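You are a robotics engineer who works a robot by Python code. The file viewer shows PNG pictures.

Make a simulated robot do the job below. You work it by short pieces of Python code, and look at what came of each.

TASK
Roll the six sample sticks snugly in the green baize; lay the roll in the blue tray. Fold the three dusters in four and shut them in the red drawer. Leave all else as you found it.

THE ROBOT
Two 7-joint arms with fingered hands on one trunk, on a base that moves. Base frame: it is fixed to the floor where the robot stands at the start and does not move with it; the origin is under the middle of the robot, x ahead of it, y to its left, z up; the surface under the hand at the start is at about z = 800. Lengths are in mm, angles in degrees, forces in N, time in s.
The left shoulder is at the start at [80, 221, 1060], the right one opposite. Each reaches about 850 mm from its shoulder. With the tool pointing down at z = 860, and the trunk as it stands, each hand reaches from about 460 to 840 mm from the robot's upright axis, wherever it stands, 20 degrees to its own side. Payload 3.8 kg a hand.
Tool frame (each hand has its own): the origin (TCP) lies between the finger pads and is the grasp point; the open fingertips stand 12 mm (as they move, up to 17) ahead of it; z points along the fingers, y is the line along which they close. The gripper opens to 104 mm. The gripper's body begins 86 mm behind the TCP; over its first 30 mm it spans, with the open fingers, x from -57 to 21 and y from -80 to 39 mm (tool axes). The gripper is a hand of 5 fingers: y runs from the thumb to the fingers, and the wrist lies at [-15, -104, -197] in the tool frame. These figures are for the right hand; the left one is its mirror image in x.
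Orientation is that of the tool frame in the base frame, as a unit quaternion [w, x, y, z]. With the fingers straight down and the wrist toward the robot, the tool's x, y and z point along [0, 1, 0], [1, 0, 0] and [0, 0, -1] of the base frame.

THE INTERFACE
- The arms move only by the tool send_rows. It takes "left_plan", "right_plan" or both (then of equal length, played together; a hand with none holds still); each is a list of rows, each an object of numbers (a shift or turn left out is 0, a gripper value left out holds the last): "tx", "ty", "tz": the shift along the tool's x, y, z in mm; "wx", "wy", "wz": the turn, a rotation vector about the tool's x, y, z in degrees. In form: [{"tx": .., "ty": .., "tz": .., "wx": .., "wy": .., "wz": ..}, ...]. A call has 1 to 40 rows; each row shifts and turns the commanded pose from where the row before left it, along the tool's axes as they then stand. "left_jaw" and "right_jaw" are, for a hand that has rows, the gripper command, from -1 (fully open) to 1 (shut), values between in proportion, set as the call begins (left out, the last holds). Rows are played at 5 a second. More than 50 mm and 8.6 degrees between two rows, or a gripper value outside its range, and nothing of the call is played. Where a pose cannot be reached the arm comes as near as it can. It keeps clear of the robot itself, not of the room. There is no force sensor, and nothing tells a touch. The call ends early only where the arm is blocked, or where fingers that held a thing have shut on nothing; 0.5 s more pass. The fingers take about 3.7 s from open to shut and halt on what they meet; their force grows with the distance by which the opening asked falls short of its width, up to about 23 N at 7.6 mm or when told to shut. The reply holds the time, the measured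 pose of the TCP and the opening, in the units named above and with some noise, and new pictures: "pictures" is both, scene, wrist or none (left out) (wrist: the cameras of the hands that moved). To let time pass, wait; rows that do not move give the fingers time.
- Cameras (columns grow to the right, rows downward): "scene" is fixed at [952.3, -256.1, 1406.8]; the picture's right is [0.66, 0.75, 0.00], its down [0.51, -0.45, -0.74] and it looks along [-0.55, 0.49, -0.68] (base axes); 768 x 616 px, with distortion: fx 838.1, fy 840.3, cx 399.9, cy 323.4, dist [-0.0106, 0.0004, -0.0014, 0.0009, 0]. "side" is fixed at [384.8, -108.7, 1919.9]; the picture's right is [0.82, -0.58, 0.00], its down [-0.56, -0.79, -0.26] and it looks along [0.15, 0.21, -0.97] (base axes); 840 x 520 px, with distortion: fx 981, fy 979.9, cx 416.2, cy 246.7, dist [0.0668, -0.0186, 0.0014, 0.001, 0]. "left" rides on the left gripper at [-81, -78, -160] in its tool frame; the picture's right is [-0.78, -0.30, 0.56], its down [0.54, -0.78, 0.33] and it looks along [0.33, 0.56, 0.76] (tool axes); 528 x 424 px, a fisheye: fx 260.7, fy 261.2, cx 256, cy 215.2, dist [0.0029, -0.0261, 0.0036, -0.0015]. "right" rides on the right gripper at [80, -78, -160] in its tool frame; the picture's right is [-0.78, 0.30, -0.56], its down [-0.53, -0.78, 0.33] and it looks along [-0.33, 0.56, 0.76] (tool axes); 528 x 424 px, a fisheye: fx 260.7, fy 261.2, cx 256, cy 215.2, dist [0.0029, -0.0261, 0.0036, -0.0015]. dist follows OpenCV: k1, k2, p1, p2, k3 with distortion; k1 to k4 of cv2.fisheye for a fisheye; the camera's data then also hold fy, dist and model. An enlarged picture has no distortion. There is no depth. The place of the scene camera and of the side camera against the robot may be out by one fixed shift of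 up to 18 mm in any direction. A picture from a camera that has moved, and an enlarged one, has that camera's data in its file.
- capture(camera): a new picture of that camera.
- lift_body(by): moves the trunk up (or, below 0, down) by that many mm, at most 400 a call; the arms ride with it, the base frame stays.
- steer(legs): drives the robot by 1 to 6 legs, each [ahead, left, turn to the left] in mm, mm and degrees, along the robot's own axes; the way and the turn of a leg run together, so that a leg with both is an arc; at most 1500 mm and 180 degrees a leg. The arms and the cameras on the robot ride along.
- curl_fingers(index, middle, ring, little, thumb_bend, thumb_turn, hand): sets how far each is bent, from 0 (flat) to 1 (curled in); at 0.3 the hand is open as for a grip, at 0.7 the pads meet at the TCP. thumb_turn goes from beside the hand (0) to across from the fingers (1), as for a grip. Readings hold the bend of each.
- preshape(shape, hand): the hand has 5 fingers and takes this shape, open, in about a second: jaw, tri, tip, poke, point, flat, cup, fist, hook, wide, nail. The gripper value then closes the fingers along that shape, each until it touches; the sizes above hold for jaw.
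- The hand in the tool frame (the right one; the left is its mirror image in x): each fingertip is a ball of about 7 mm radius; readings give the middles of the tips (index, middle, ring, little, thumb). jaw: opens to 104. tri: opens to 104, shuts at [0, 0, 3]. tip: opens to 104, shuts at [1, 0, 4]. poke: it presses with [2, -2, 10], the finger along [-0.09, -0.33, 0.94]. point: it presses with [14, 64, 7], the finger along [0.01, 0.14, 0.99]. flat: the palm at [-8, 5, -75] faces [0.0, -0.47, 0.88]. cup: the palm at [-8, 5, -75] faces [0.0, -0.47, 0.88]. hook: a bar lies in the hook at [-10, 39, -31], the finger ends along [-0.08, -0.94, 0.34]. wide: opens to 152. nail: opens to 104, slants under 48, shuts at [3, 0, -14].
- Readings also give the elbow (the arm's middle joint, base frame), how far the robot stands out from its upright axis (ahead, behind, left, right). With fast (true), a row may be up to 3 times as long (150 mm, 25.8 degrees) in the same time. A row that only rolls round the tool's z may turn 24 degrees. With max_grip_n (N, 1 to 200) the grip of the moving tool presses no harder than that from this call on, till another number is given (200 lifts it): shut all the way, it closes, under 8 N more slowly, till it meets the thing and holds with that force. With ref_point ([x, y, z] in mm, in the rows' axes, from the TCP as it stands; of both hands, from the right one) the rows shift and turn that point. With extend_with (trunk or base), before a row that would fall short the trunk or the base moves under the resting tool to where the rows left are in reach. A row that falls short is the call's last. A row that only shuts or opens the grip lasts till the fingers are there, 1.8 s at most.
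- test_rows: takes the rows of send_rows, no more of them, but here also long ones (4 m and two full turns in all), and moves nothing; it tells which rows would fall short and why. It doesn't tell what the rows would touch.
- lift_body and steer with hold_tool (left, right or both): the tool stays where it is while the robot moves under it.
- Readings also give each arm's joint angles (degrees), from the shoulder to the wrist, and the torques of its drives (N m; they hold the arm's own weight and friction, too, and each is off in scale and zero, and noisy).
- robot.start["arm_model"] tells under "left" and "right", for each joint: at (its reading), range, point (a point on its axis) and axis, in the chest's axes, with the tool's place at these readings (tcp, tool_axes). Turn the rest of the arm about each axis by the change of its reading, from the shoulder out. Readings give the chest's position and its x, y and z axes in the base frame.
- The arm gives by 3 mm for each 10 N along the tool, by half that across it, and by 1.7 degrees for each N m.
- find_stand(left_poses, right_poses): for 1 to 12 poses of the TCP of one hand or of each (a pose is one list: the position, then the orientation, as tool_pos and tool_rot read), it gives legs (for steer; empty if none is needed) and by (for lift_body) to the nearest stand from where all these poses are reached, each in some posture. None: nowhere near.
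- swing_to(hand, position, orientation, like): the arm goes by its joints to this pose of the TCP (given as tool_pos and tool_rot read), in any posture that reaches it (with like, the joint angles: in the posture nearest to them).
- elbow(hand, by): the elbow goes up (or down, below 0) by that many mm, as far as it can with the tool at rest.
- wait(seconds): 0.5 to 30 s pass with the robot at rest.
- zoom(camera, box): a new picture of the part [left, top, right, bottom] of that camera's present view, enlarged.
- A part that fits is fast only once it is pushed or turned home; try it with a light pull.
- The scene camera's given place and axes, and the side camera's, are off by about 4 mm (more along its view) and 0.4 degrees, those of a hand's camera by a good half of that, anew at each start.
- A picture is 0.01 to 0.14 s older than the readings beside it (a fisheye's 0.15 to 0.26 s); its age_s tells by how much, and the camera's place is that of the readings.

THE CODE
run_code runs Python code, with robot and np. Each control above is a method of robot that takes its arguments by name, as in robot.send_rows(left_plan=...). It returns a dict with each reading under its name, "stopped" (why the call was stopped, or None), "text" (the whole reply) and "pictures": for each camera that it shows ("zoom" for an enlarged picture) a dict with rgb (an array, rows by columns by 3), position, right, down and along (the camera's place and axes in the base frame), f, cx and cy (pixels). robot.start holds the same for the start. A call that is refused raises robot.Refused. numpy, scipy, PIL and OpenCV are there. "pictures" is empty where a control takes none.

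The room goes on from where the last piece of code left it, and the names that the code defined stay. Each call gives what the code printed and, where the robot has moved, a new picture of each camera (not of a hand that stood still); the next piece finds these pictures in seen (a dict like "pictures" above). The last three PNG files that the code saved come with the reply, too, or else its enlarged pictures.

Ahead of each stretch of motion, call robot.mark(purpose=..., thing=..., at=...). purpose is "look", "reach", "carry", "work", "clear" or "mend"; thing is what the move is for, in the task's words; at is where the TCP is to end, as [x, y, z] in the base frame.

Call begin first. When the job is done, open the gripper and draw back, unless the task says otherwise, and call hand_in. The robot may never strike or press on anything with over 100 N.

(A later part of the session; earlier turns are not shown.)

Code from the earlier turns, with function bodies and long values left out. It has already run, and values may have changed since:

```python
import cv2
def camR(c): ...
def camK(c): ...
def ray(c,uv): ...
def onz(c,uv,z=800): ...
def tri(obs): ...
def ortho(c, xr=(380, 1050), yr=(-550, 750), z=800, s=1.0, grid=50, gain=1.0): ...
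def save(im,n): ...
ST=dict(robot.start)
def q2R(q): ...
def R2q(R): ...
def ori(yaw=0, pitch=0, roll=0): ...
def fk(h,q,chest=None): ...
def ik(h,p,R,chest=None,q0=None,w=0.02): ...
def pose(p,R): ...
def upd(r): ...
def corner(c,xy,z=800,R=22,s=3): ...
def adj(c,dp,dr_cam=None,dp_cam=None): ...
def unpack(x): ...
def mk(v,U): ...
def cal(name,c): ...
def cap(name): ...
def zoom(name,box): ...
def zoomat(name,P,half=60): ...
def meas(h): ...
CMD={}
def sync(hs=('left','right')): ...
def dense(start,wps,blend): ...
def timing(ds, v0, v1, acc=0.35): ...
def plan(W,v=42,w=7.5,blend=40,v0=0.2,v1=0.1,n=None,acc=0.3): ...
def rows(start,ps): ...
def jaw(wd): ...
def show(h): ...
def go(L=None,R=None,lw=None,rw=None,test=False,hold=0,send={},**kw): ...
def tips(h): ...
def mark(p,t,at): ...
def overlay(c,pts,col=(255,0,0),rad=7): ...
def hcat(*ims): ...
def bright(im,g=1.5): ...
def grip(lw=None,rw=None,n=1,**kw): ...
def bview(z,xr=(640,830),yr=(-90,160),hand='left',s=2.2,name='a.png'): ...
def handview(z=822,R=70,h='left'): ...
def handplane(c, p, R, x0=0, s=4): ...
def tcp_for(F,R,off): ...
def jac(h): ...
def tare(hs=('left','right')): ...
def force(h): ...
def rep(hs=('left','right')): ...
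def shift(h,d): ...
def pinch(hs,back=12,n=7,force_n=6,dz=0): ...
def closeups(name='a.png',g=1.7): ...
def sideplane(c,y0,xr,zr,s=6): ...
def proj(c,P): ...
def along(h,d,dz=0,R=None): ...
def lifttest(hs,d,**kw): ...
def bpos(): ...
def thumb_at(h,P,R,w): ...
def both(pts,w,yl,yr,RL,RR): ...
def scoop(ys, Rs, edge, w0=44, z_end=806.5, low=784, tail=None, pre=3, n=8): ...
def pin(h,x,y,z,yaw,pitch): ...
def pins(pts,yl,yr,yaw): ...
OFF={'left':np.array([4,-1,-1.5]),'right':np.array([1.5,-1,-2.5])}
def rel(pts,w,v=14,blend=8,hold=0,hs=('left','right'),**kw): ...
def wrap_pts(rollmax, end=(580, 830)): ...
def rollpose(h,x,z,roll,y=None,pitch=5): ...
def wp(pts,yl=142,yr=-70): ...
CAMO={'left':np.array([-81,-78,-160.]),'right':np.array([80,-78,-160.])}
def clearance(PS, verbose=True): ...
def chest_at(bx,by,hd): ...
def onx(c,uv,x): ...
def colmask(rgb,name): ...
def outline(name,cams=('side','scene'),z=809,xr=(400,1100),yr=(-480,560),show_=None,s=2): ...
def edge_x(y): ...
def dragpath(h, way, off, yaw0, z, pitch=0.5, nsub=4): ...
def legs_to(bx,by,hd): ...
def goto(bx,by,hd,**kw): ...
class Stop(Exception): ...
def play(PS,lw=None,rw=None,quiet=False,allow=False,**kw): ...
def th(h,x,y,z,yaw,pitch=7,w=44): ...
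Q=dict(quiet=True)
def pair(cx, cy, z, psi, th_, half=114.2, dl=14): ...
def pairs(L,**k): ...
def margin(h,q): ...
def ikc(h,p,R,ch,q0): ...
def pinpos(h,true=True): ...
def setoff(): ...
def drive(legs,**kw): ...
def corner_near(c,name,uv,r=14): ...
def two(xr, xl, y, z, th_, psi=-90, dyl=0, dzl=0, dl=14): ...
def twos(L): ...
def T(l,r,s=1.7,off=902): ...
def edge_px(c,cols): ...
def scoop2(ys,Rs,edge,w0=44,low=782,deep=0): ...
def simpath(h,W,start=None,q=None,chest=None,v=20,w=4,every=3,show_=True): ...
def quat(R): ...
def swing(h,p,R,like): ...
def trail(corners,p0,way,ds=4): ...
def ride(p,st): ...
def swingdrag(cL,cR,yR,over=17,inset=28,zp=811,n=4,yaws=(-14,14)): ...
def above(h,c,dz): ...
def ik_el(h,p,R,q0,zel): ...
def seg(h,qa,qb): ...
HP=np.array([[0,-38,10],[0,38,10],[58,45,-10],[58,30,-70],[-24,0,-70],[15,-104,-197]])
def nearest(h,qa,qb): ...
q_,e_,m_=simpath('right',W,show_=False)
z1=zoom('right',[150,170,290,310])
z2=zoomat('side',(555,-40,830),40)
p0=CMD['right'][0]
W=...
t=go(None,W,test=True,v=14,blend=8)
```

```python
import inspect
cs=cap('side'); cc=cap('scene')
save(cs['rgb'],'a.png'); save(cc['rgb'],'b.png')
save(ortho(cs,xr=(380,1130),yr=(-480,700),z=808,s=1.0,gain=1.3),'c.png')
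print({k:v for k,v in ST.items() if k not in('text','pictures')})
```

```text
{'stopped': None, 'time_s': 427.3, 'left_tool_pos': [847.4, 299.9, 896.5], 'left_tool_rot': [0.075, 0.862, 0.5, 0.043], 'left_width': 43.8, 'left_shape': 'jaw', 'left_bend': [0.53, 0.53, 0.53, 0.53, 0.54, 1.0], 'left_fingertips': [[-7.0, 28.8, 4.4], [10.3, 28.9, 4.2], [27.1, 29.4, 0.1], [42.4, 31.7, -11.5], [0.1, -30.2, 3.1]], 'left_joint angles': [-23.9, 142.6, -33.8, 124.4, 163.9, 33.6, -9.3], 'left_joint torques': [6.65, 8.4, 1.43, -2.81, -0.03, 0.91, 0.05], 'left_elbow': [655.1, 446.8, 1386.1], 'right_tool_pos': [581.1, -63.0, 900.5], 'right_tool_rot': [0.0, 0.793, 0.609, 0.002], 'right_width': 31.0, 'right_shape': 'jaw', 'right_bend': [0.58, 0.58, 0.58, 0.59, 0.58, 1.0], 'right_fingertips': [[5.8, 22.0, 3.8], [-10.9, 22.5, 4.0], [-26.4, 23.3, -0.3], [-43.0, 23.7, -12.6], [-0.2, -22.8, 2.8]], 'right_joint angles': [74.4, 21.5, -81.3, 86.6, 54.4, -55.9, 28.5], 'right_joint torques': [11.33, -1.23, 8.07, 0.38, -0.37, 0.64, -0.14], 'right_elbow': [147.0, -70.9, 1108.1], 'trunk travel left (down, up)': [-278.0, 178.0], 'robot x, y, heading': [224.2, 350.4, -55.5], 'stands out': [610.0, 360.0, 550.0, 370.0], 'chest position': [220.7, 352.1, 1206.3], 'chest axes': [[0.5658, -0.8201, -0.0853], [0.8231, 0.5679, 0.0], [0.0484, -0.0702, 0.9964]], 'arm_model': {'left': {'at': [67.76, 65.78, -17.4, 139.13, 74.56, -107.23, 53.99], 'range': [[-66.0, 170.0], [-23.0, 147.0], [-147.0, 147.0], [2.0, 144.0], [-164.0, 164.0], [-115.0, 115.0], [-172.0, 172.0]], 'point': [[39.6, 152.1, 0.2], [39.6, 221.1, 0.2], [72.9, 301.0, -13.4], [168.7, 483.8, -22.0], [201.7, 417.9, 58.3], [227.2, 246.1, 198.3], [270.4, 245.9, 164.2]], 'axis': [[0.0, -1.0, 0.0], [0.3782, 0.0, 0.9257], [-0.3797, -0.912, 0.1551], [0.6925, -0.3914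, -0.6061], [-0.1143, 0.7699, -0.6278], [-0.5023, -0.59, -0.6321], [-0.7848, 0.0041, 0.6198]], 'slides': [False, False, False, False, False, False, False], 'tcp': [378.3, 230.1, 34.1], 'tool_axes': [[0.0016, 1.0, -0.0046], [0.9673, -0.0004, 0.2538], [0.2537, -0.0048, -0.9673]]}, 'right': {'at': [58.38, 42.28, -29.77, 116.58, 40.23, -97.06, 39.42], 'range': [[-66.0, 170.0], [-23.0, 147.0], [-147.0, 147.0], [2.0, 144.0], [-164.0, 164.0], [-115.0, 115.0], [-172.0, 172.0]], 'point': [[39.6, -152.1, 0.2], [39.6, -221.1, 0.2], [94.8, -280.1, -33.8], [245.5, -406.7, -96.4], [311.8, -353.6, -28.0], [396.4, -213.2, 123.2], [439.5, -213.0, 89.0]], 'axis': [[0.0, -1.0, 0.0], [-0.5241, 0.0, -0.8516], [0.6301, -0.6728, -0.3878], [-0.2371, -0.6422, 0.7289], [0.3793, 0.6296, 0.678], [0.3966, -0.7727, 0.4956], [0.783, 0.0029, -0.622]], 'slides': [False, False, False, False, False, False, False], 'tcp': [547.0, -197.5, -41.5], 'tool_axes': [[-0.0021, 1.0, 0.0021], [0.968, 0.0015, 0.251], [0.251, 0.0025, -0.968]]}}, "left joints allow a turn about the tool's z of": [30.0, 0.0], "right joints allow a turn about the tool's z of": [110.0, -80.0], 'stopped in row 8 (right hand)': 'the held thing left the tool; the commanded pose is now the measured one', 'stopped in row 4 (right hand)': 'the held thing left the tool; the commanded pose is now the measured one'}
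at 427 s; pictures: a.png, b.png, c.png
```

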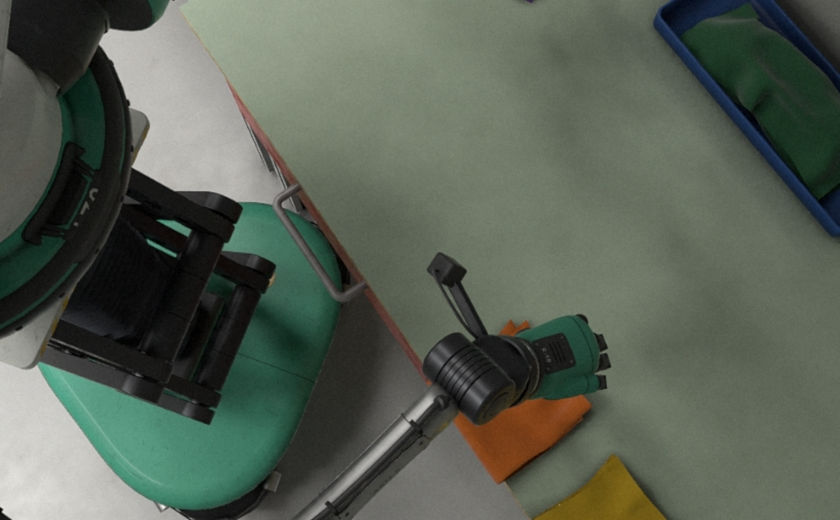

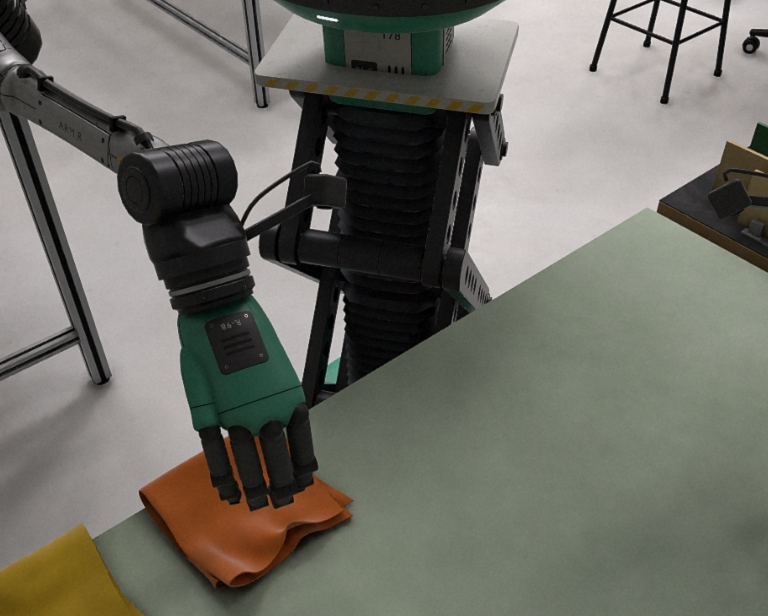

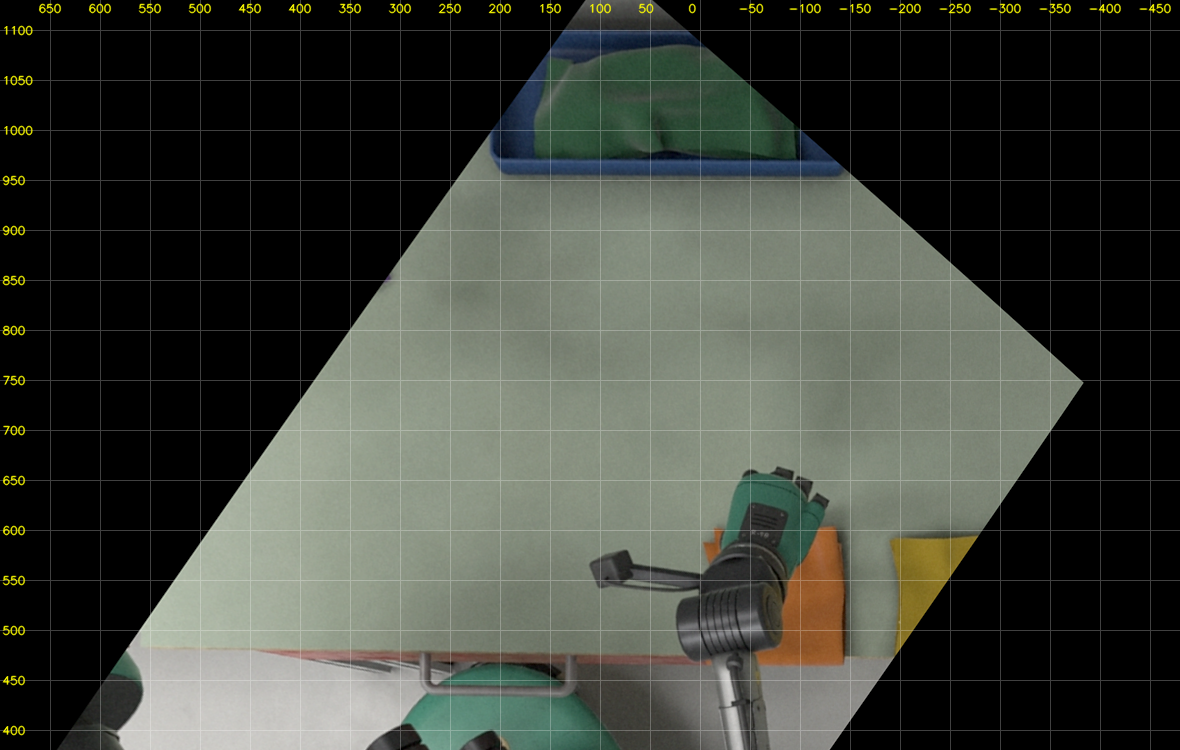

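```python
cl=cap('left'); 
save(cv2.resize(cl['rgb'],None,fx=2,fy=2,interpolation=cv2.INTER_CUBIC),'a.png')
save(ortho(cl,xr=(700,1130),yr=(200,640),z=809,s=2.0,gain=1.4),'b.png')
print(cl['position'], tips('left') if 'left' else None)
print(OFF, CAMO)
```

```text
[ 717.5  281.3 1040. ] [[869.2 279.4 897.1]
 [877.9 294.3 897.3]
 [886.  309.  901.4]
 [893.8 322.2 913.3]
 [822.1 314.5 888.2]]
{'left': array([ 1.4, -3.9, -1.5]), 'right': array([ 0. , -1.8, -2.5])} {'left': array([ -81.,  -78., -160.]), 'right': array([  80.,  -78., -160.])}
at 427 s; pictures: a.png, b.png
```

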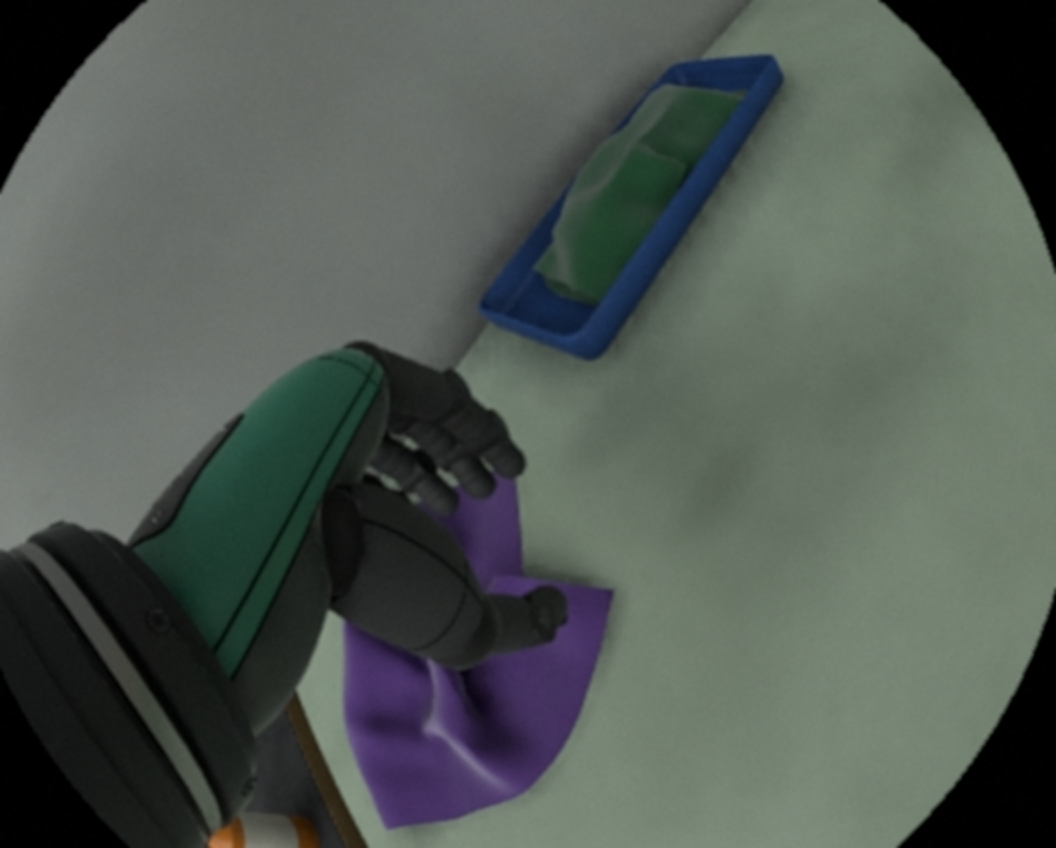

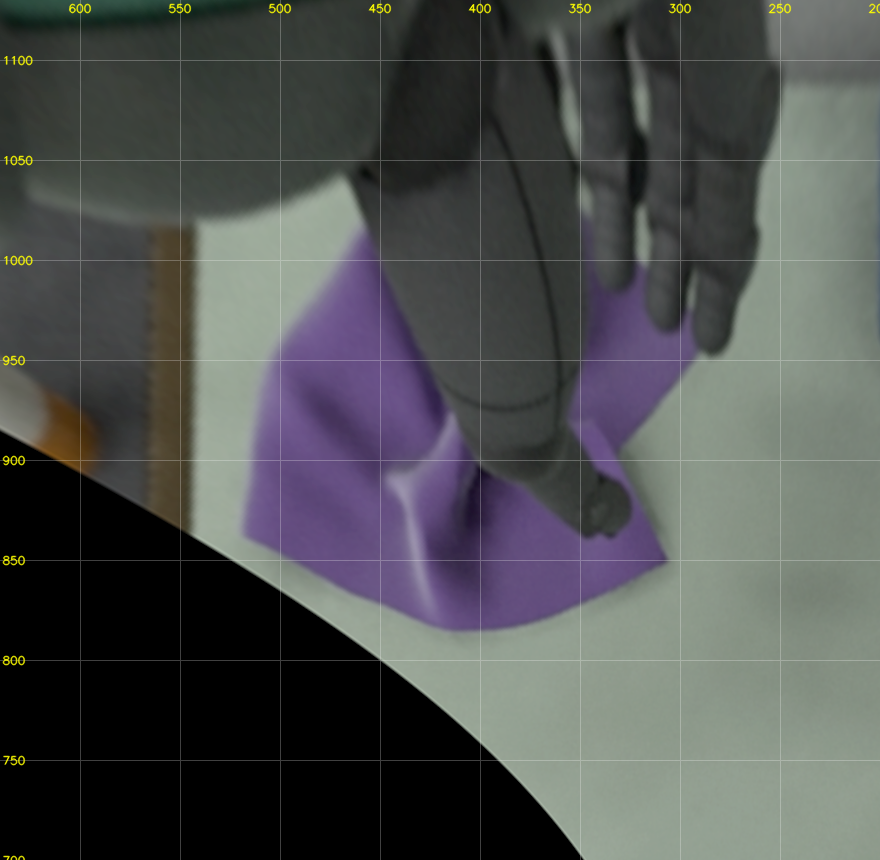

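```python
np.set_printoptions(precision=0,suppress=True)
sync()
for yaws in [(-30,-30,-30),(-40,-45,-55),(-30,-10,10),(-50,-60,-70)]:
    W=[th('left',868,335,850,yaws[0],8),th('left',868,335,811,yaws[0],8),th('left',754,243,811,yaws[1],8),th('left',640,150,811,yaws[2],8)]
    print(yaws, simpath('left',W,show_=False))
    go(L=W,test=True)
print(HP)
```

```text
(-30, -30, -30) (array([-57., 145.,  -1., 126., 162.,  54.,  -3.]), 77.1493783989367, np.float64(2.0000000000000284))
12 left hand would fall short: row 6, 7, 8, 9, 10, 11 (row 6: joint 2, 5 at its end (1 is at the shoulder); short by 42.0 mm and 0.0 degrees; another posture of the arm reaches the last pose; with extend_with the robot looks for a place from which the rows are in reach)
left fingertips at the last pose, as now bent (base frame): [[688.0, 112.0, 816.0], [696.0, 126.0, 816.0], [704.0, 141.0, 820.0], [713.0, 153.0, 833.0], [641.0, 147.0, 809.0]]
(-40, -45, -55) (array([-56., 145.,   3., 125., 162.,  47., -22.]), 29.183987888024454, np.float64(2.0000000000000284))
12 left hand would fall short: row 8, 9, 10, 11 (row 8: joint 2, 5 at its end (1 is at the shoulder); short by 12.0 mm and 1.0 degrees; another posture of the arm reaches the last pose; with extend_with the robot looks for a place from which the rows are in reach)
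left fingertips at the last pose, as now bent (base frame): [[669.0, 95.0, 816.0], [682.0, 104.0, 816.0], [696.0, 115.0, 820.0], [709.0, 122.0, 833.0], [641.0, 147.0, 809.0]]
(-30, -10, 10) (array([-52., 145., -10., 127., 162.,  45.,  32.]), 154.60309749228568, np.float64(2.0000000000000284))
12 left hand would fall short: row 5, 6, 7, 8, 9, 10, 11, 12 (row 5: joint 2, 5 at its end (1 is at the shoulder); short by 26.0 mm and 4.0 degrees; another posture of the arm reaches the last pose; with extend_with the robot looks for a place from which the rows are in reach)
left fingertips at the last pose, as now bent (base frame): [[699.0, 150.0, 816.0], [697.0, 166.0, 816.0], [693.0, 183.0, 820.0], [692.0, 198.0, 833.0], [641.0, 146.0, 809.0]]
(-50, -60, -70) (array([-54., 145.,   5., 124., 162.,  40., -32.]), 3.1866122837175523, np.float64(2.0000000000000284))
14 every row is in reach
left fingertips at the last pose, as now bent (base frame): [[655.0, 90.0, 816.0], [670.0, 95.0, 816.0], [686.0, 101.0, 820.0], [701.0, 105.0, 833.0], [641.0, 147.0, 809.0]]
[[   0  -38   10]
 [   0   38   10]
 [  58   45  -10]
 [  58   30  -70]
 [ -24    0  -70]
 [  15 -104 -197]]
at 427 s; pictures: scene, side
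```

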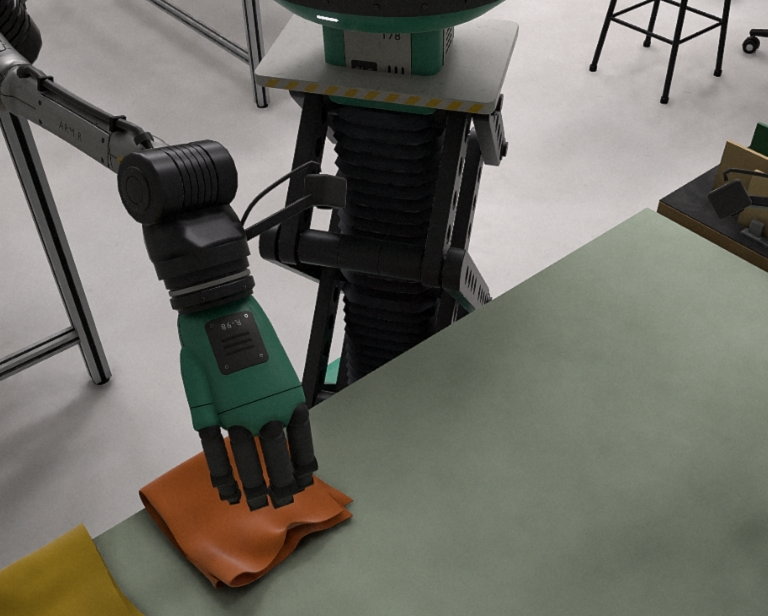

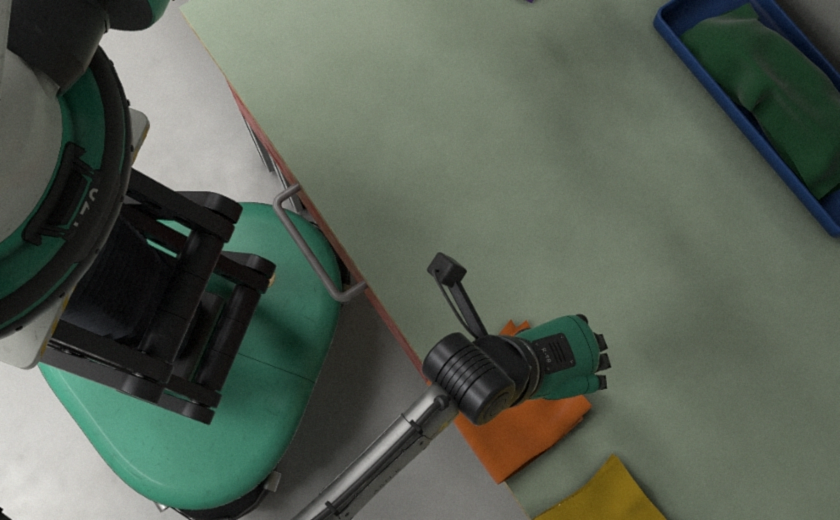

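```python
qn=np.array([58,42,-30,110,40,-85,39.])
qL=np.array(ST['left_joint angles'])
print('original plan')
for yaw,z in [(-45,880),(-55,880),(-55,920)]:
    p,R=th('left',868,335,z,yaw,8)
    for zel in (1050,1100,1150):
        q,e,el=ik_el('left',p,R,qn,zel)
        W=[th('left',868,335,811,yaw,8),th('left',640,150,811,yaw-5,8)]
        print(yaw,z,zel,q,round(e,1),el,'near',nearest('left',qL,q),simpath('left',W,start=(p,R),q=q,show_=False))
print('direct plan')
for st in [(200,290,0),(170,290,0),(140,300,0),(200,330,0),(200,330,-10)]:
    ch=chest_at(*st)
    for pit in (8,15):
        a=ik('left',*th('left',876,489,811,-28,pit),ch,qn); b=ik('right',*th('right',863,343,811,32,pit),ch,qn)
        print(st,pit,a[0],round(a[1],1),a[2],'|',b[0],round(b[1],1),b[2])
for st in [(70,290,0),(110,290,0),(140,290,0),(170,290,0),(200,290,0)]:
    ch=chest_at(*st)
    W=[th('left',488,404,811,-14,8),th('left',488,404,828,-14,10),th('left',455,404,835,-14,32),th('left',436,404,812,-14,45),th('left',440,404,790,-14,45),th('left',470,404,782,-14,45)]
    p,R=th('left',640,404,811,-14,8); q=ik('left',p,R,ch,qn)[0]
    print(st,simpath('left',W,start=(p,R),q=q,chest=ch,show_=False))
```

```text
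original plan
-45 880 1050 [-31.  51.  37. 109.  55. -51.   5.] 0.0 [ 575.  646. 1050.] near (176, 854) (array([-10.,  25.,  -8., 126.,   2., -65.,  29.]), 0.001998668979349378, np.float64(18.136213021445684))
-45 880 1100 [ 136.  120. -139.  109.   58.  -42.   14.] 0.0 [ 594.  662. 1100.] near (44, 866) (array([ 101.,   63., -138.,  126.,    9.,  -57.,  109.]), 0.01357449416466154, np.float64(2.0000000000000284))
-45 880 1150 [ 118.  112. -130.  109.   60.  -33.   22.] 0.0 [ 612.  665. 1150.] near (71, 868) (array([ 101.,   63., -138.,  126.,    9.,  -57.,  109.]), 0.010456452588193705, np.float64(2.0000000000000284))
-55 880 1050 [-29.  51.  38. 106.  67. -51. -11.] 0.0 [ 578.  643. 1050.] near (167, 855) (array([-11.,  27.,  -5., 125.,  13., -61.,  17.]), 0.0021996936961965054, np.float64(18.851718910462566))
-55 880 1100 [-43.  60.  41. 106.  73. -41.  -6.] 0.0 [ 597.  660. 1100.] near (167, 848) (array([ -9.,  37., -10., 125.,  13., -59.,  27.]), 0.0038854027502779284, np.float64(18.851131491211447))
-55 880 1150 [ 119.  112. -129.  106.   78.  -31.   -2.] 0.0 [ 614.  664. 1150.] near (65, 869) (array([ 101.,   66., -138.,  125.,    6.,  -47.,  100.]), 0.01339563851718124, np.float64(2.0000000000000284))
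-55 920 1050 [-28.  51.  43. 109.  67. -58. -10.] 0.0 [ 582.  640. 1050.] near (167, 858) (array([-11.,  25.,  -4., 125.,  13., -61.,  15.]), 0.00203393212670972, np.float64(18.85181433016963))
-55 920 1100 [-42.  59.  47. 109.  73. -48.  -5.] 0.0 [ 595.  661. 1100.] near (167, 852) (array([ -9.,  36., -10., 125.,  13., -59.,  26.]), 0.0036849352172460188, np.float64(18.851187123824815))
-55 920 1150 [-61.  66.  58. 109.  79. -38.  -2.] 0.0 [ 608.  669. 1150.] near (167, 842) (array([ -5.,  49., -18., 125.,  14., -56.,  40.]), 0.010224993518096989, np.float64(4.194224713693515))
direct plan
(200, 290, 0) 8 [ 55.  18. -35.  45.  56. -44. -27.] 0.0 [ 470.  582. 1042.] | [ 66. -12. -43.  20.  40. -34. -11.] 0.2 [ 493.  150. 1087.]
(200, 290, 0) 15 [ 50.  21. -34.  52.  60. -38. -29.] 0.0 [ 451.  599. 1025.] | [ 59.  -3. -51.  38.  38. -31.  -0.] 0.0 [ 482.  108. 1048.]
(170, 290, 0) 8 [ 70.   6. -22.  12.  56. -39. -48.] 1.4 [ 481.  528. 1103.] | [ 69. -15. -38.  11.  41. -28. -17.] 20.9 [ 467.  162. 1105.]
(170, 290, 0) 15 [ 58.  12. -27.  33.  61. -38. -43.] 0.1 [ 453.  560. 1053.] | [ 68. -15. -35.  11.  46. -23. -24.] 8.1 [ 465.  158. 1099.]
(140, 300, 0) 8 [ 70.   4. -21.  11.  54. -35. -47.] 23.6 [ 453.  529. 1106.] | [ 70. -14. -37.  11.  42. -26. -19.] 41.0 [ 439.  165. 1105.]
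(140, 300, 0) 15 [ 69.   5. -17.  11.  62. -32. -57.] 13.3 [ 450.  535. 1100.] | [ 68. -14. -34.  11.  47. -21. -27.] 28.9 [ 438.  162. 1099.]
(200, 330, 0) 8 [ 56.  15. -38.  45.  52. -43. -21.] 0.0 [ 474.  607. 1041.] | [ 61.  -3. -46.  35.  41. -39.  -8.] 0.1 [ 489.  142. 1058.]
(200, 330, 0) 15 [ 51.  19. -39.  53.  55. -36. -21.] 0.0 [ 456.  627. 1025.] | [ 56.   4. -50.  46.  41. -33.  -2.] 0.0 [ 478.  112. 1036.]
(200, 330, -10) 8 [ 46.  32. -37.  63.  52. -44.  -9.] 0.0 [ 482.  647. 1027.] | [ 69. -21. -41.  11.  46. -29. -23.] 18.6 [ 463.  182. 1105.]
(200, 330, -10) 15 [ 42.  36. -37.  68.  54. -35.  -8.] 0.0 [ 466.  666. 1022.] | [ 67. -21. -34.  11.  48. -25. -33.] 6.1 [ 461.  178. 1098.]
(70, 290, 0) (array([ -7.,  43., -43., 115., -75., -36., 103.]), 0.007308903166687626, np.float64(12.89848466910638))
(110, 290, 0) (array([ -8.,  49., -50., 119., -79., -44., 107.]), 0.005597627224414028, np.float64(7.74812516999836))
(140, 290, 0) (array([ -9.,  52., -55., 122., -81., -49., 109.]), 0.004831455597595417, np.float64(4.4618362367391455))
(170, 290, 0) (array([-11.,  54., -58., 124., -85., -53., 111.]), 2.496346317958672, np.float64(2.0000000000000284))
(200, 290, 0) (array([-26.,  51., -47., 125., -94., -49., 112.]), 14.597596534764463, np.float64(2.0000000000000284))
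at 427 s; pictures: none, as the robot has not moved
```

```python
z=zoom('scene',[640,90,768,290]); save(z['rgb'],'a.png')
cc=cap('scene')
for px in [(724,140),(757,124),(767,124),(768,150)]:
    for y in (600,650,700,750):
        o=np.array(cc['position']); P=onz(cc,px,900) if False else None
        break
for px in [(724,140),(757,124),(718,185),(660,200),(731,200)]:
    print(px,[onz(cc,px,zz).round().tolist() for zz in (832,880,930,980)])
qL=np.array(ST['left_joint angles'])
p,R=th('left',868,335,900,-52,8); q,e,el=ik_el('left',p,R,np.array([-30,51,38,106,67,-51,-11.]),1080); print(q,el)
for f in np.linspace(0,1,11):
    P,M,pts=fk('left',qL+(q-qL)*f); print(round(f,1),P,pts[3],pts[5],(P+HP@M.T)[:,2].min().round())
```

```text
(724, 140) [[477.0, 736.0, 832.0], [515.0, 654.0, 880.0], [555.0, 568.0, 930.0], [595.0, 483.0, 980.0]]
(757, 124) [[483.0, 809.0, 832.0], [521.0, 721.0, 880.0], [560.0, 629.0, 930.0], [600.0, 537.0, 980.0]]
(718, 185) [[534.0, 634.0, 832.0], [568.0, 560.0, 880.0], [603.0, 483.0, 930.0], [638.0, 406.0, 980.0]]
(660, 200) [[506.0, 551.0, 832.0], [542.0, 484.0, 880.0], [580.0, 414.0, 930.0], [617.0, 344.0, 980.0]]
(731, 200) [[564.0, 617.0, 832.0], [595.0, 544.0, 880.0], [628.0, 469.0, 930.0], [660.0, 394.0, 980.0]]
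[-37.  56.  42. 109.  67. -48.  -2.] [ 588.  656. 1080.]
0.0 [848. 300. 897.] [ 655.  448. 1386.] [ 736.  381. 1074.] 881.0
0.1 [792. 244. 870.] [ 674.  471. 1357.] [ 729.  355. 1054.] 857.0
0.2 [744. 198. 864.] [ 687.  495. 1326.] [ 723.  331. 1043.] 853.0
0.3 [711. 164. 871.] [ 695.  519. 1294.] [ 721.  310. 1040.] 859.0
0.4 [695. 141. 885.] [ 696.  542. 1260.] [ 725.  296. 1044.] 871.0
0.5 [697. 130. 899.] [ 692.  565. 1227.] [ 734.  289. 1052.] 883.0
0.6 [717. 131. 911.] [ 682.  587. 1194.] [ 749.  292. 1062.] 893.0
0.7 [752. 146. 919.] [ 666.  607. 1162.] [ 767.  307. 1073.] 900.0
0.8 [797. 178. 920.] [ 645.  626. 1132.] [ 787.  333. 1081.] 902.0
0.9 [845. 232. 916.] [ 619.  642. 1105.] [ 805.  372. 1086.] 899.0
1.0 [887. 308. 906.] [ 588.  656. 1080.] [ 818.  421. 1086.] 890.0
at 427 s; pictures: a.png
```

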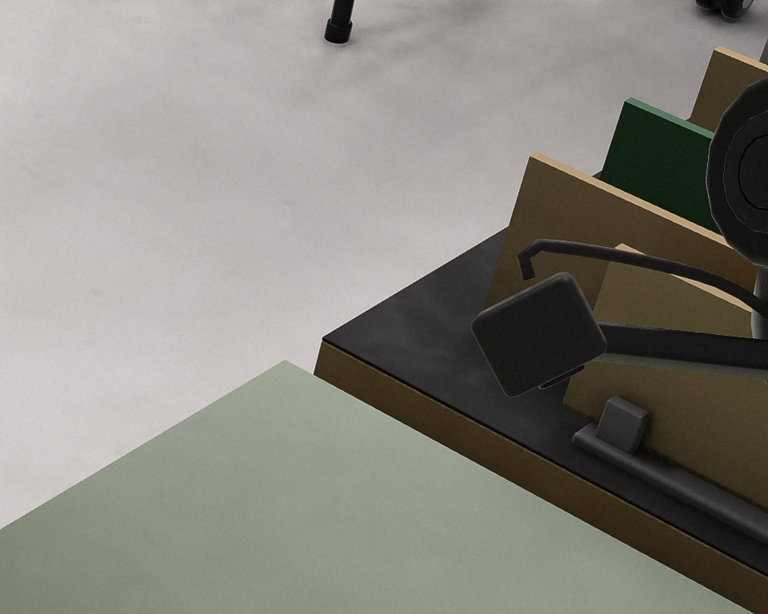

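```python
p,R=th('left',862,337,875,-48,8); q,e,el=ik_el('left',p,R,np.array([-30,51,38,106,60,-51,-2.]),1065); print(q,e,el,nearest('left',qL,q))
W=[th('left',864,338,811,-48,8),th('left',690,190,811,-52,8)]
print(simpath('left',W,start=(p,R),q=q,show_=False))
mark('reach','purple duster',p)
r=swing('left',p,R,q); print(r['stopped'], ST['left_elbow'])
cl=cap('left'); save(ortho(cl,xr=(700,1130),yr=(200,640),z=809,s=2.0,gain=1.4),'b.png')
print(tips('left'))
go(L=W,test=True); print(simpath('left',W,show_=False))
```

```text
[-35.  53.  38. 109.  59. -47.   3.] 0.0005473805516143028 [ 577.  655. 1065.] (171, 851)
(array([-15.,  35.,   1., 125.,  16., -58.,  26.]), 0.002334850352402815, np.float64(19.498672151384))
left [-33.9, 51.7, 38.1, 109.6, 58.5, -48.2, 2.5] [883. 311. 882.]
None [574.1, 652.4, 1059.2]
[[897. 285. 881.]
 [910. 296. 881.]
 [923. 308. 886.]
 [934. 317. 897.]
 [863. 333. 874.]]
10 every row is in reach
left fingertips at the last pose, as now bent (base frame): [[722.0, 138.0, 816.0], [735.0, 147.0, 816.0], [748.0, 159.0, 820.0], [760.0, 166.0, 832.0], [691.0, 187.0, 809.0]]
(array([-15.,  34.,   2., 124.,  16., -58.,  24.]), 0.002248604378542403, np.float64(19.56126344668928))
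at 431 s; pictures: scene, left, side, b.png
```

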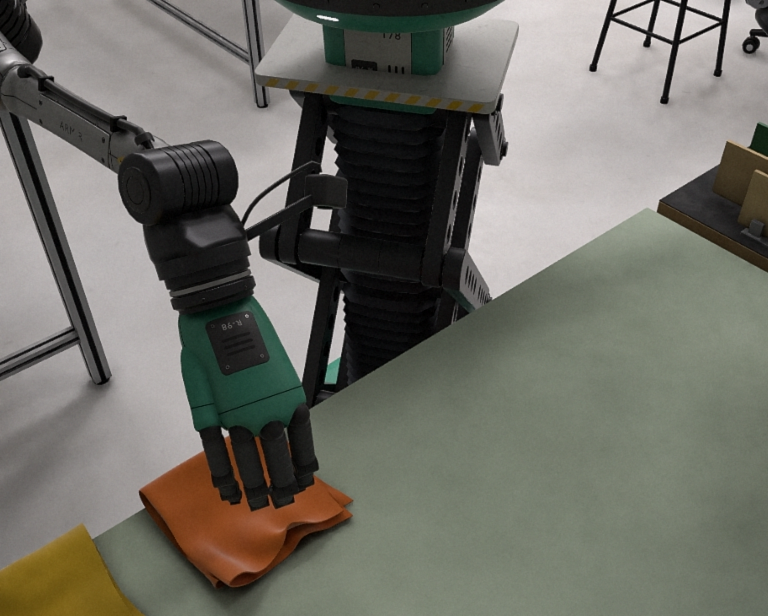

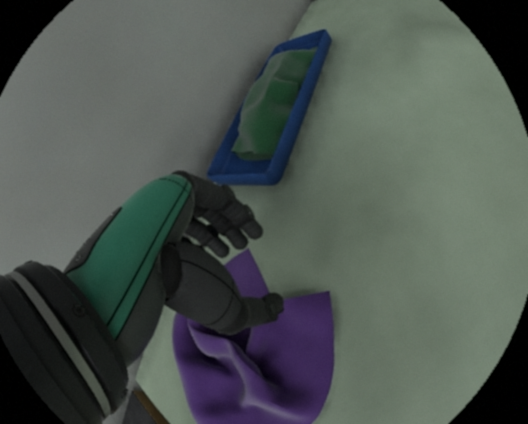

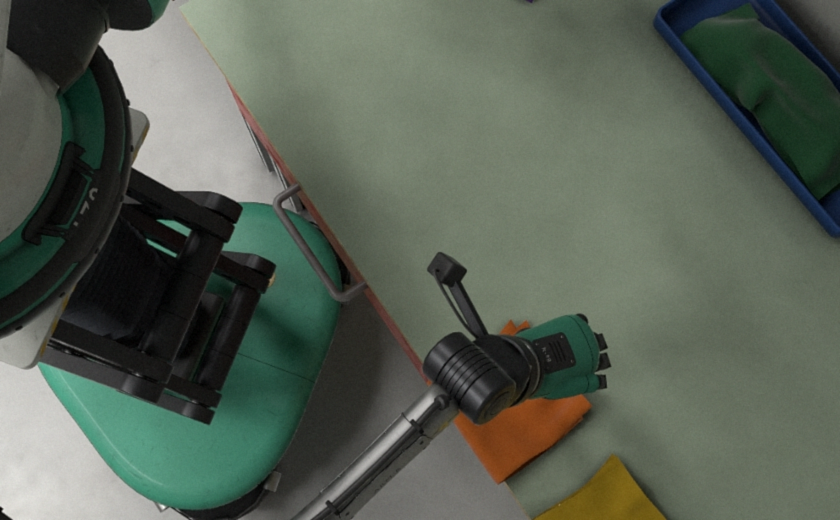

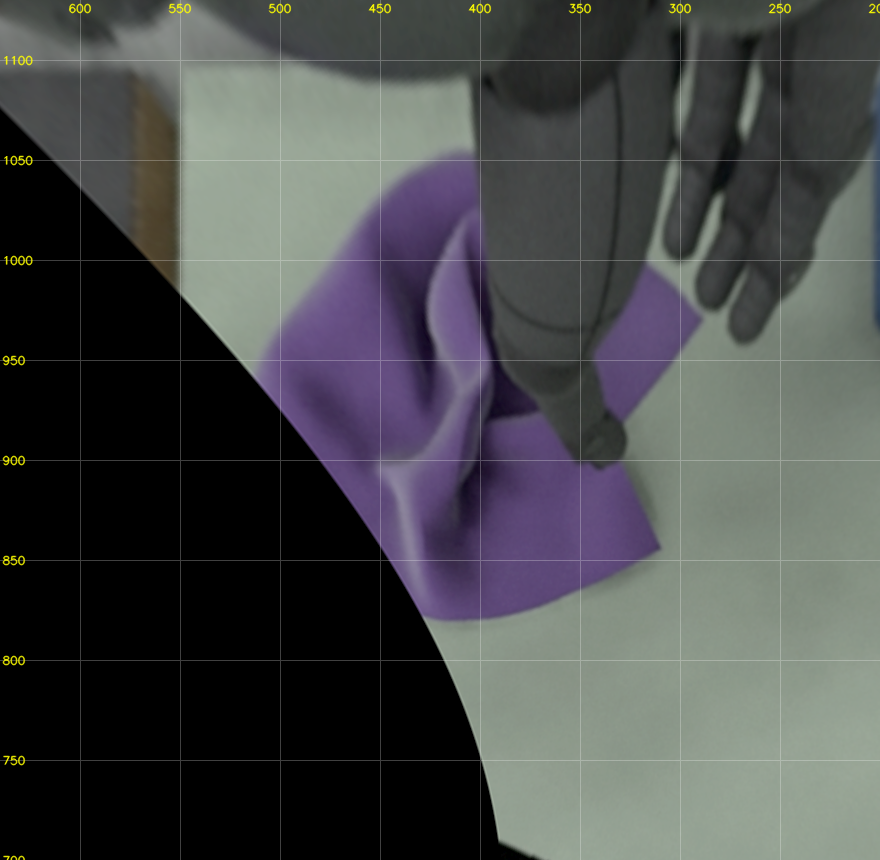

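```python
a=th('left',868,339,811,-48,8); b=th('left',690,190,811,-52,8)
mark('reach','purple duster',a[0])
go(L=[a],v=22,send=Q)
mark('work','purple duster',b[0])
go(L=[b],v=24,send=Q)
print(ST['left_joint angles'],tips('left')[4])
cs=cap('side'); save(ortho(cs,xr=(430,1100),yr=(-50,600),z=809,s=1.3,gain=1.3),'a.png')
cl=cap('left'); save(ortho(cl,xr=(550,1100),yr=(50,600),z=809,s=1.5,gain=1.4),'b.png')
```

```text
[-15.0, 34.9, 1.3, 124.6, 15.6, -58.3, 25.4] [691. 186. 812.]
at 436 s; pictures: scene, left, side, a.png, b.png
```

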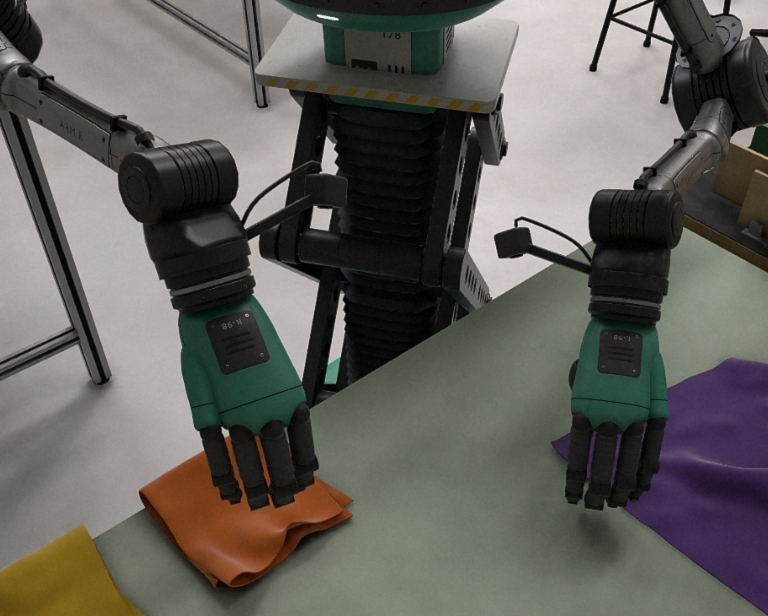

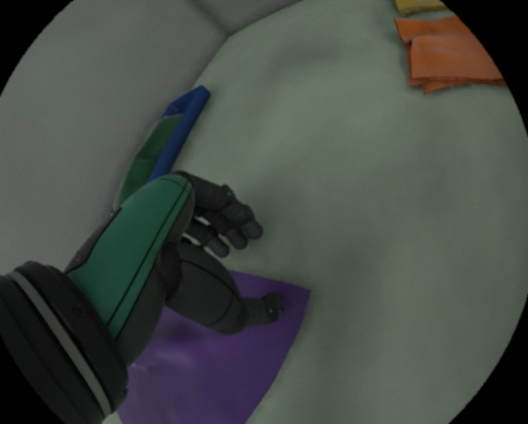

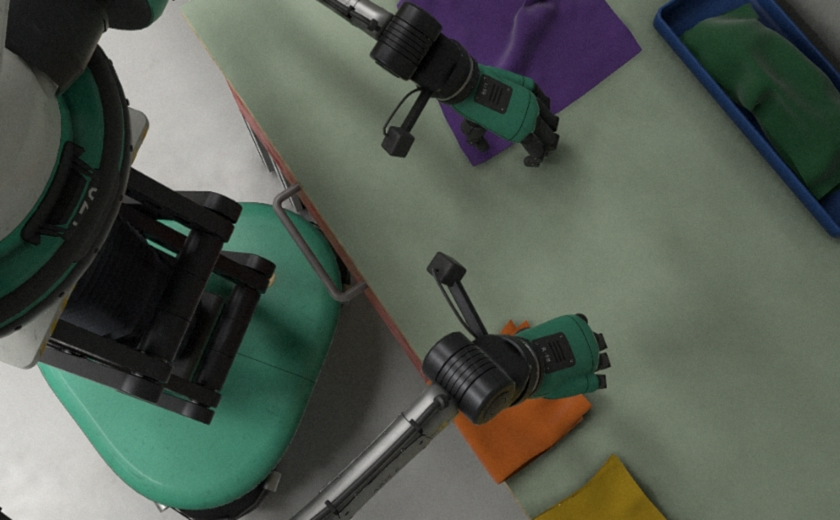

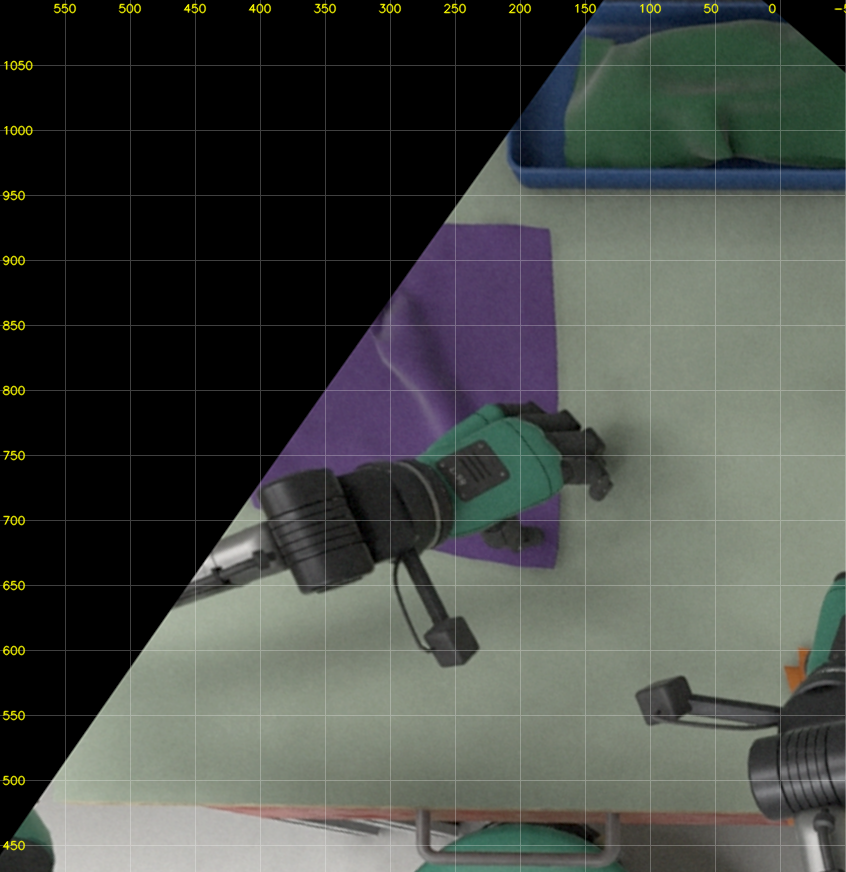

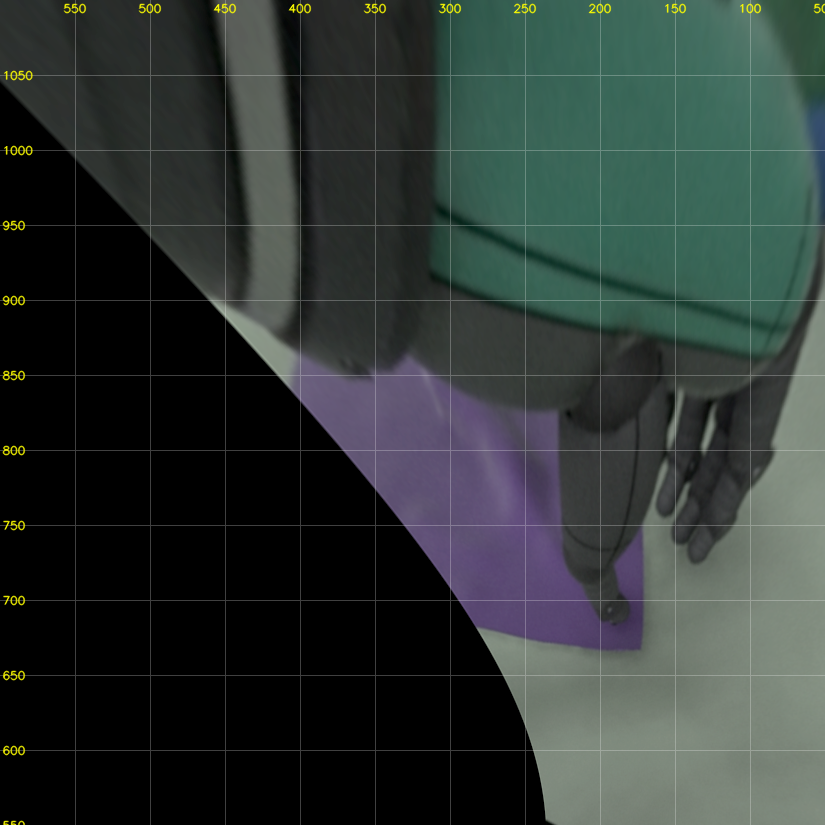

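```python
cc=cap('scene'); save(ortho(cc,xr=(550,1000),yr=(100,550),z=809,s=1.8,gain=1.5),'a.png')
half=110
def laypath(y0,xr=481):
    xl=xr+2*half
    return [((xr,xl,y0,1064,-20),{}),((xr,xl,y0-39,1054,-14),{}),((xr,xl,y0-79,1026,-18),{}),((xr,xl,y0-170,931,-28),{}),((xr,xl,y0-140,908,-22),{}),((xr,xl,y0-80,856,-12),{}),((xr,xl,y0-38,831,-8),{}),((xr,xl,y0+10,850,-8),{}),((xr,xl,y0+24,876,-8),{})]
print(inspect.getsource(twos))
# names defined earlier that may hold the orange fold's numbers
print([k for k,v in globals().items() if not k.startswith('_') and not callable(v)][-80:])
```

```text
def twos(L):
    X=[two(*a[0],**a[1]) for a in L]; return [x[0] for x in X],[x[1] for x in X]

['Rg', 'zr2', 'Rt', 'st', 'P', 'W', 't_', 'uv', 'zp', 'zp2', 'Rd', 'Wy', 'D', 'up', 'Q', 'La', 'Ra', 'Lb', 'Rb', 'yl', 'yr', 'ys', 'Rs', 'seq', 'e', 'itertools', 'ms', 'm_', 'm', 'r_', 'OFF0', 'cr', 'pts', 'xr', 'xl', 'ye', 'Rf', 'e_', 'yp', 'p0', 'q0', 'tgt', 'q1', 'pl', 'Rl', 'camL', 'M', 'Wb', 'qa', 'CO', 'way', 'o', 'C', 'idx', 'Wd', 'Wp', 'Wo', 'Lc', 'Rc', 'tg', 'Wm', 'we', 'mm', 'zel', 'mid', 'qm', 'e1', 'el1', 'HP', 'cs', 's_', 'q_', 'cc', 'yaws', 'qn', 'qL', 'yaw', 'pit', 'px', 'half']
at 436 s; pictures: a.png
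```

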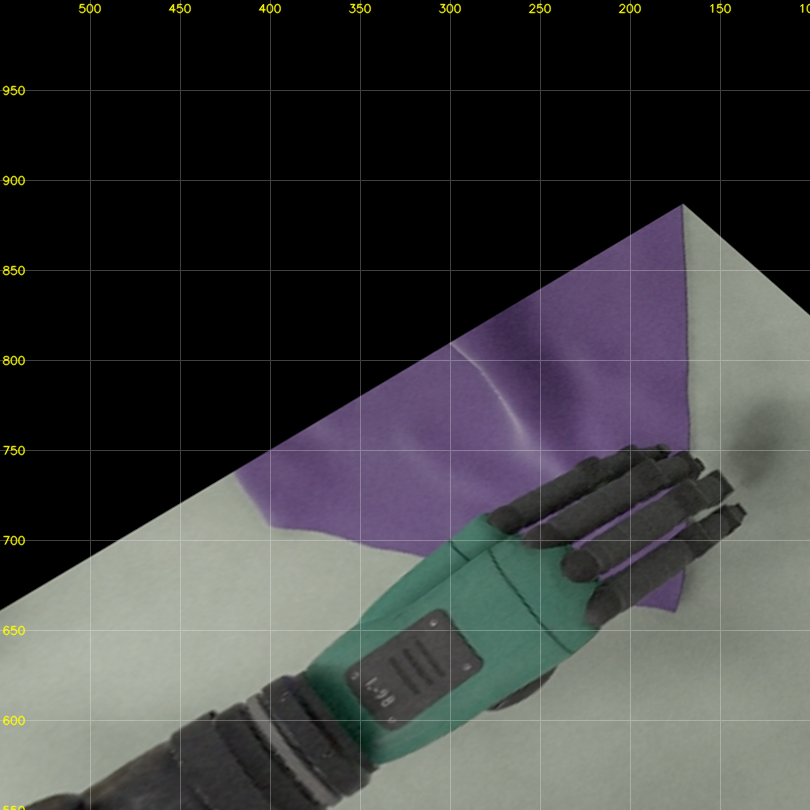

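```python
z1=zoom('scene',[660,330,768,420]); z2=zoom('side',[350,0,470,74]); 
save(bright(z1['rgb']),'a.png'); save(bright(z2['rgb']),'b.png')
z3=zoom('side',[430,0,660,142]); save(bright(z3['rgb']),'c.png')
```

```text
at 436 s; pictures: a.png, b.png, c.png
```

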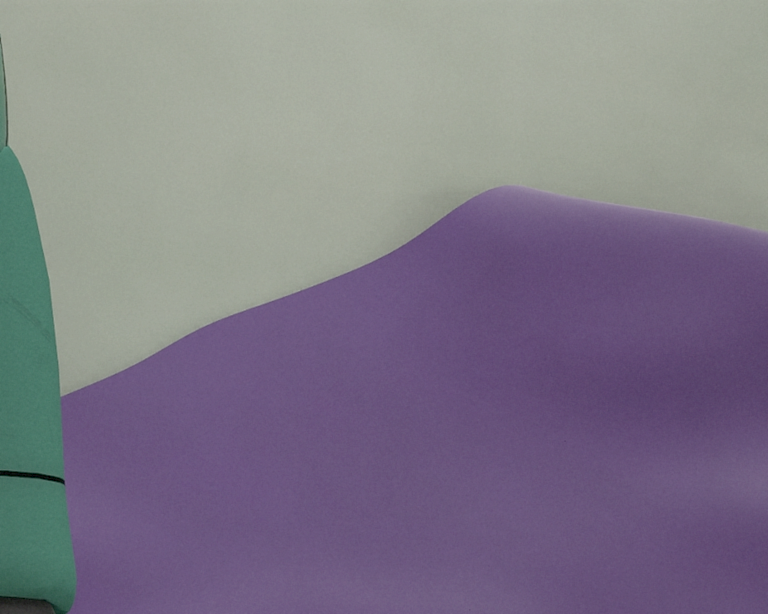

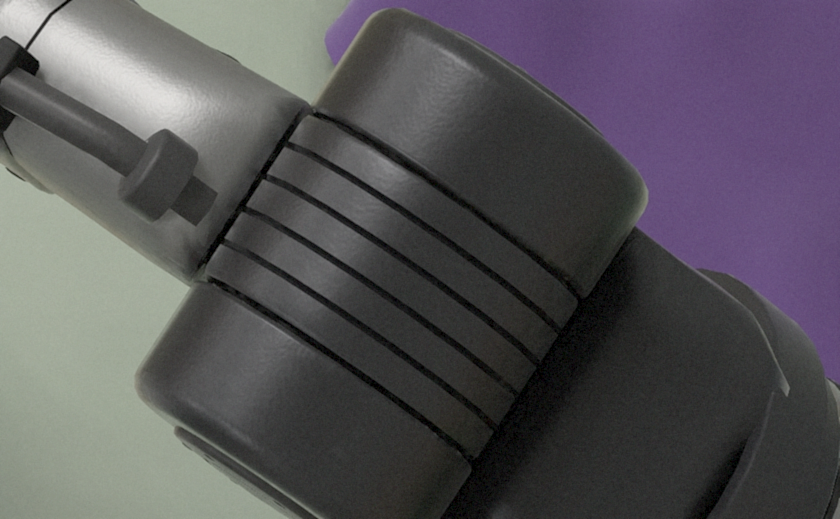

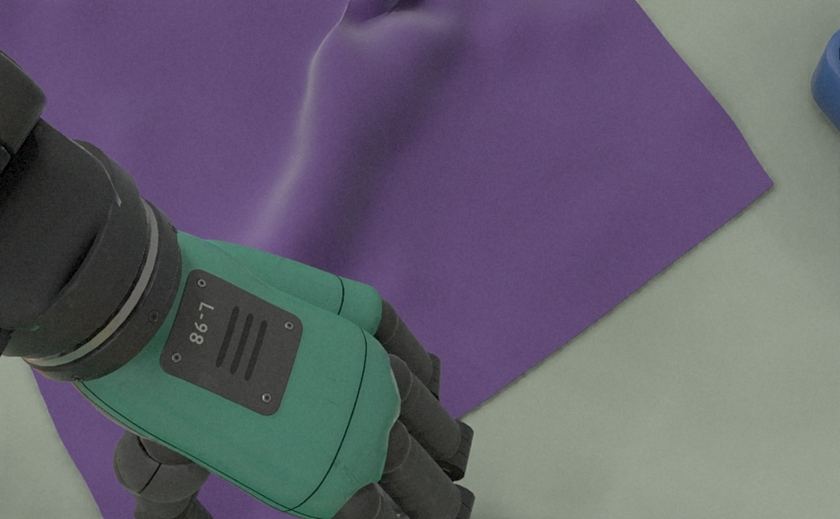

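```python
WL=[th('left',700,92,811,-36,8)]
WR=[th('right',480,-190,905,-42,8)]
print(simpath('left',WL,show_=False),simpath('right',WR,show_=False))
PS=plan({'left':WL,'right':WR},v=24); clearance(PS)
t=go(L=WL,R=WR,v=24,test=True)
if 'every row is in reach' in t and 'fall short' not in t:
    mark('work','purple duster',WL[0][0])
    go(L=WL,R=WR,v=24,rw=44,send=Q)
    print(ST['left_joint angles'],ST['right_joint angles'])
    cs=cap('side'); save(ortho(cs,xr=(430,1100),yr=(-50,600),z=809,s=1.3,gain=1.3),'a.png')
    cc=cap('scene'); save(ortho(cc,xr=(550,1000),yr=(0,450),z=809,s=1.8,gain=1.5),'b.png')
```

```text
(array([  7.,  19., -11., 110.,  -6., -70.,  37.]), 0.0018271523875722604, np.float64(20.381919123244117)) (array([ 71.,  36., -77.,  90.,  39., -55.,  49.]), 0.001030767394055889, np.float64(45.13611826945378))
{'left': array([129., 140.,  71.,  77.,  48.,  -7.,   8.]), 'right': array([222., 240., 163., 154., 124.,  83.,  84.]), 'between': 194}
10 every row is in reach
left fingertips at the last pose, as now bent (base frame): [[744.0, 50.0, 816.0], [754.0, 63.0, 816.0], [764.0, 78.0, 820.0], [773.0, 88.0, 832.0], [700.0, 89.0, 809.0]]
right fingertips at the last pose, as now bent (base frame): [[522.0, -221.0, 909.0], [511.0, -233.0, 909.0], [500.0, -246.0, 913.0], [489.0, -257.0, 925.0], [485.0, -195.0, 903.0]]
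[7.1, 19.2, -11.3, 110.3, -6.5, -71.1, 37.3] [71.2, 36.5, -76.7, 89.9, 39.4, -55.2, 48.3]
at 438 s; pictures: scene, right, left, side, a.png, b.png
```

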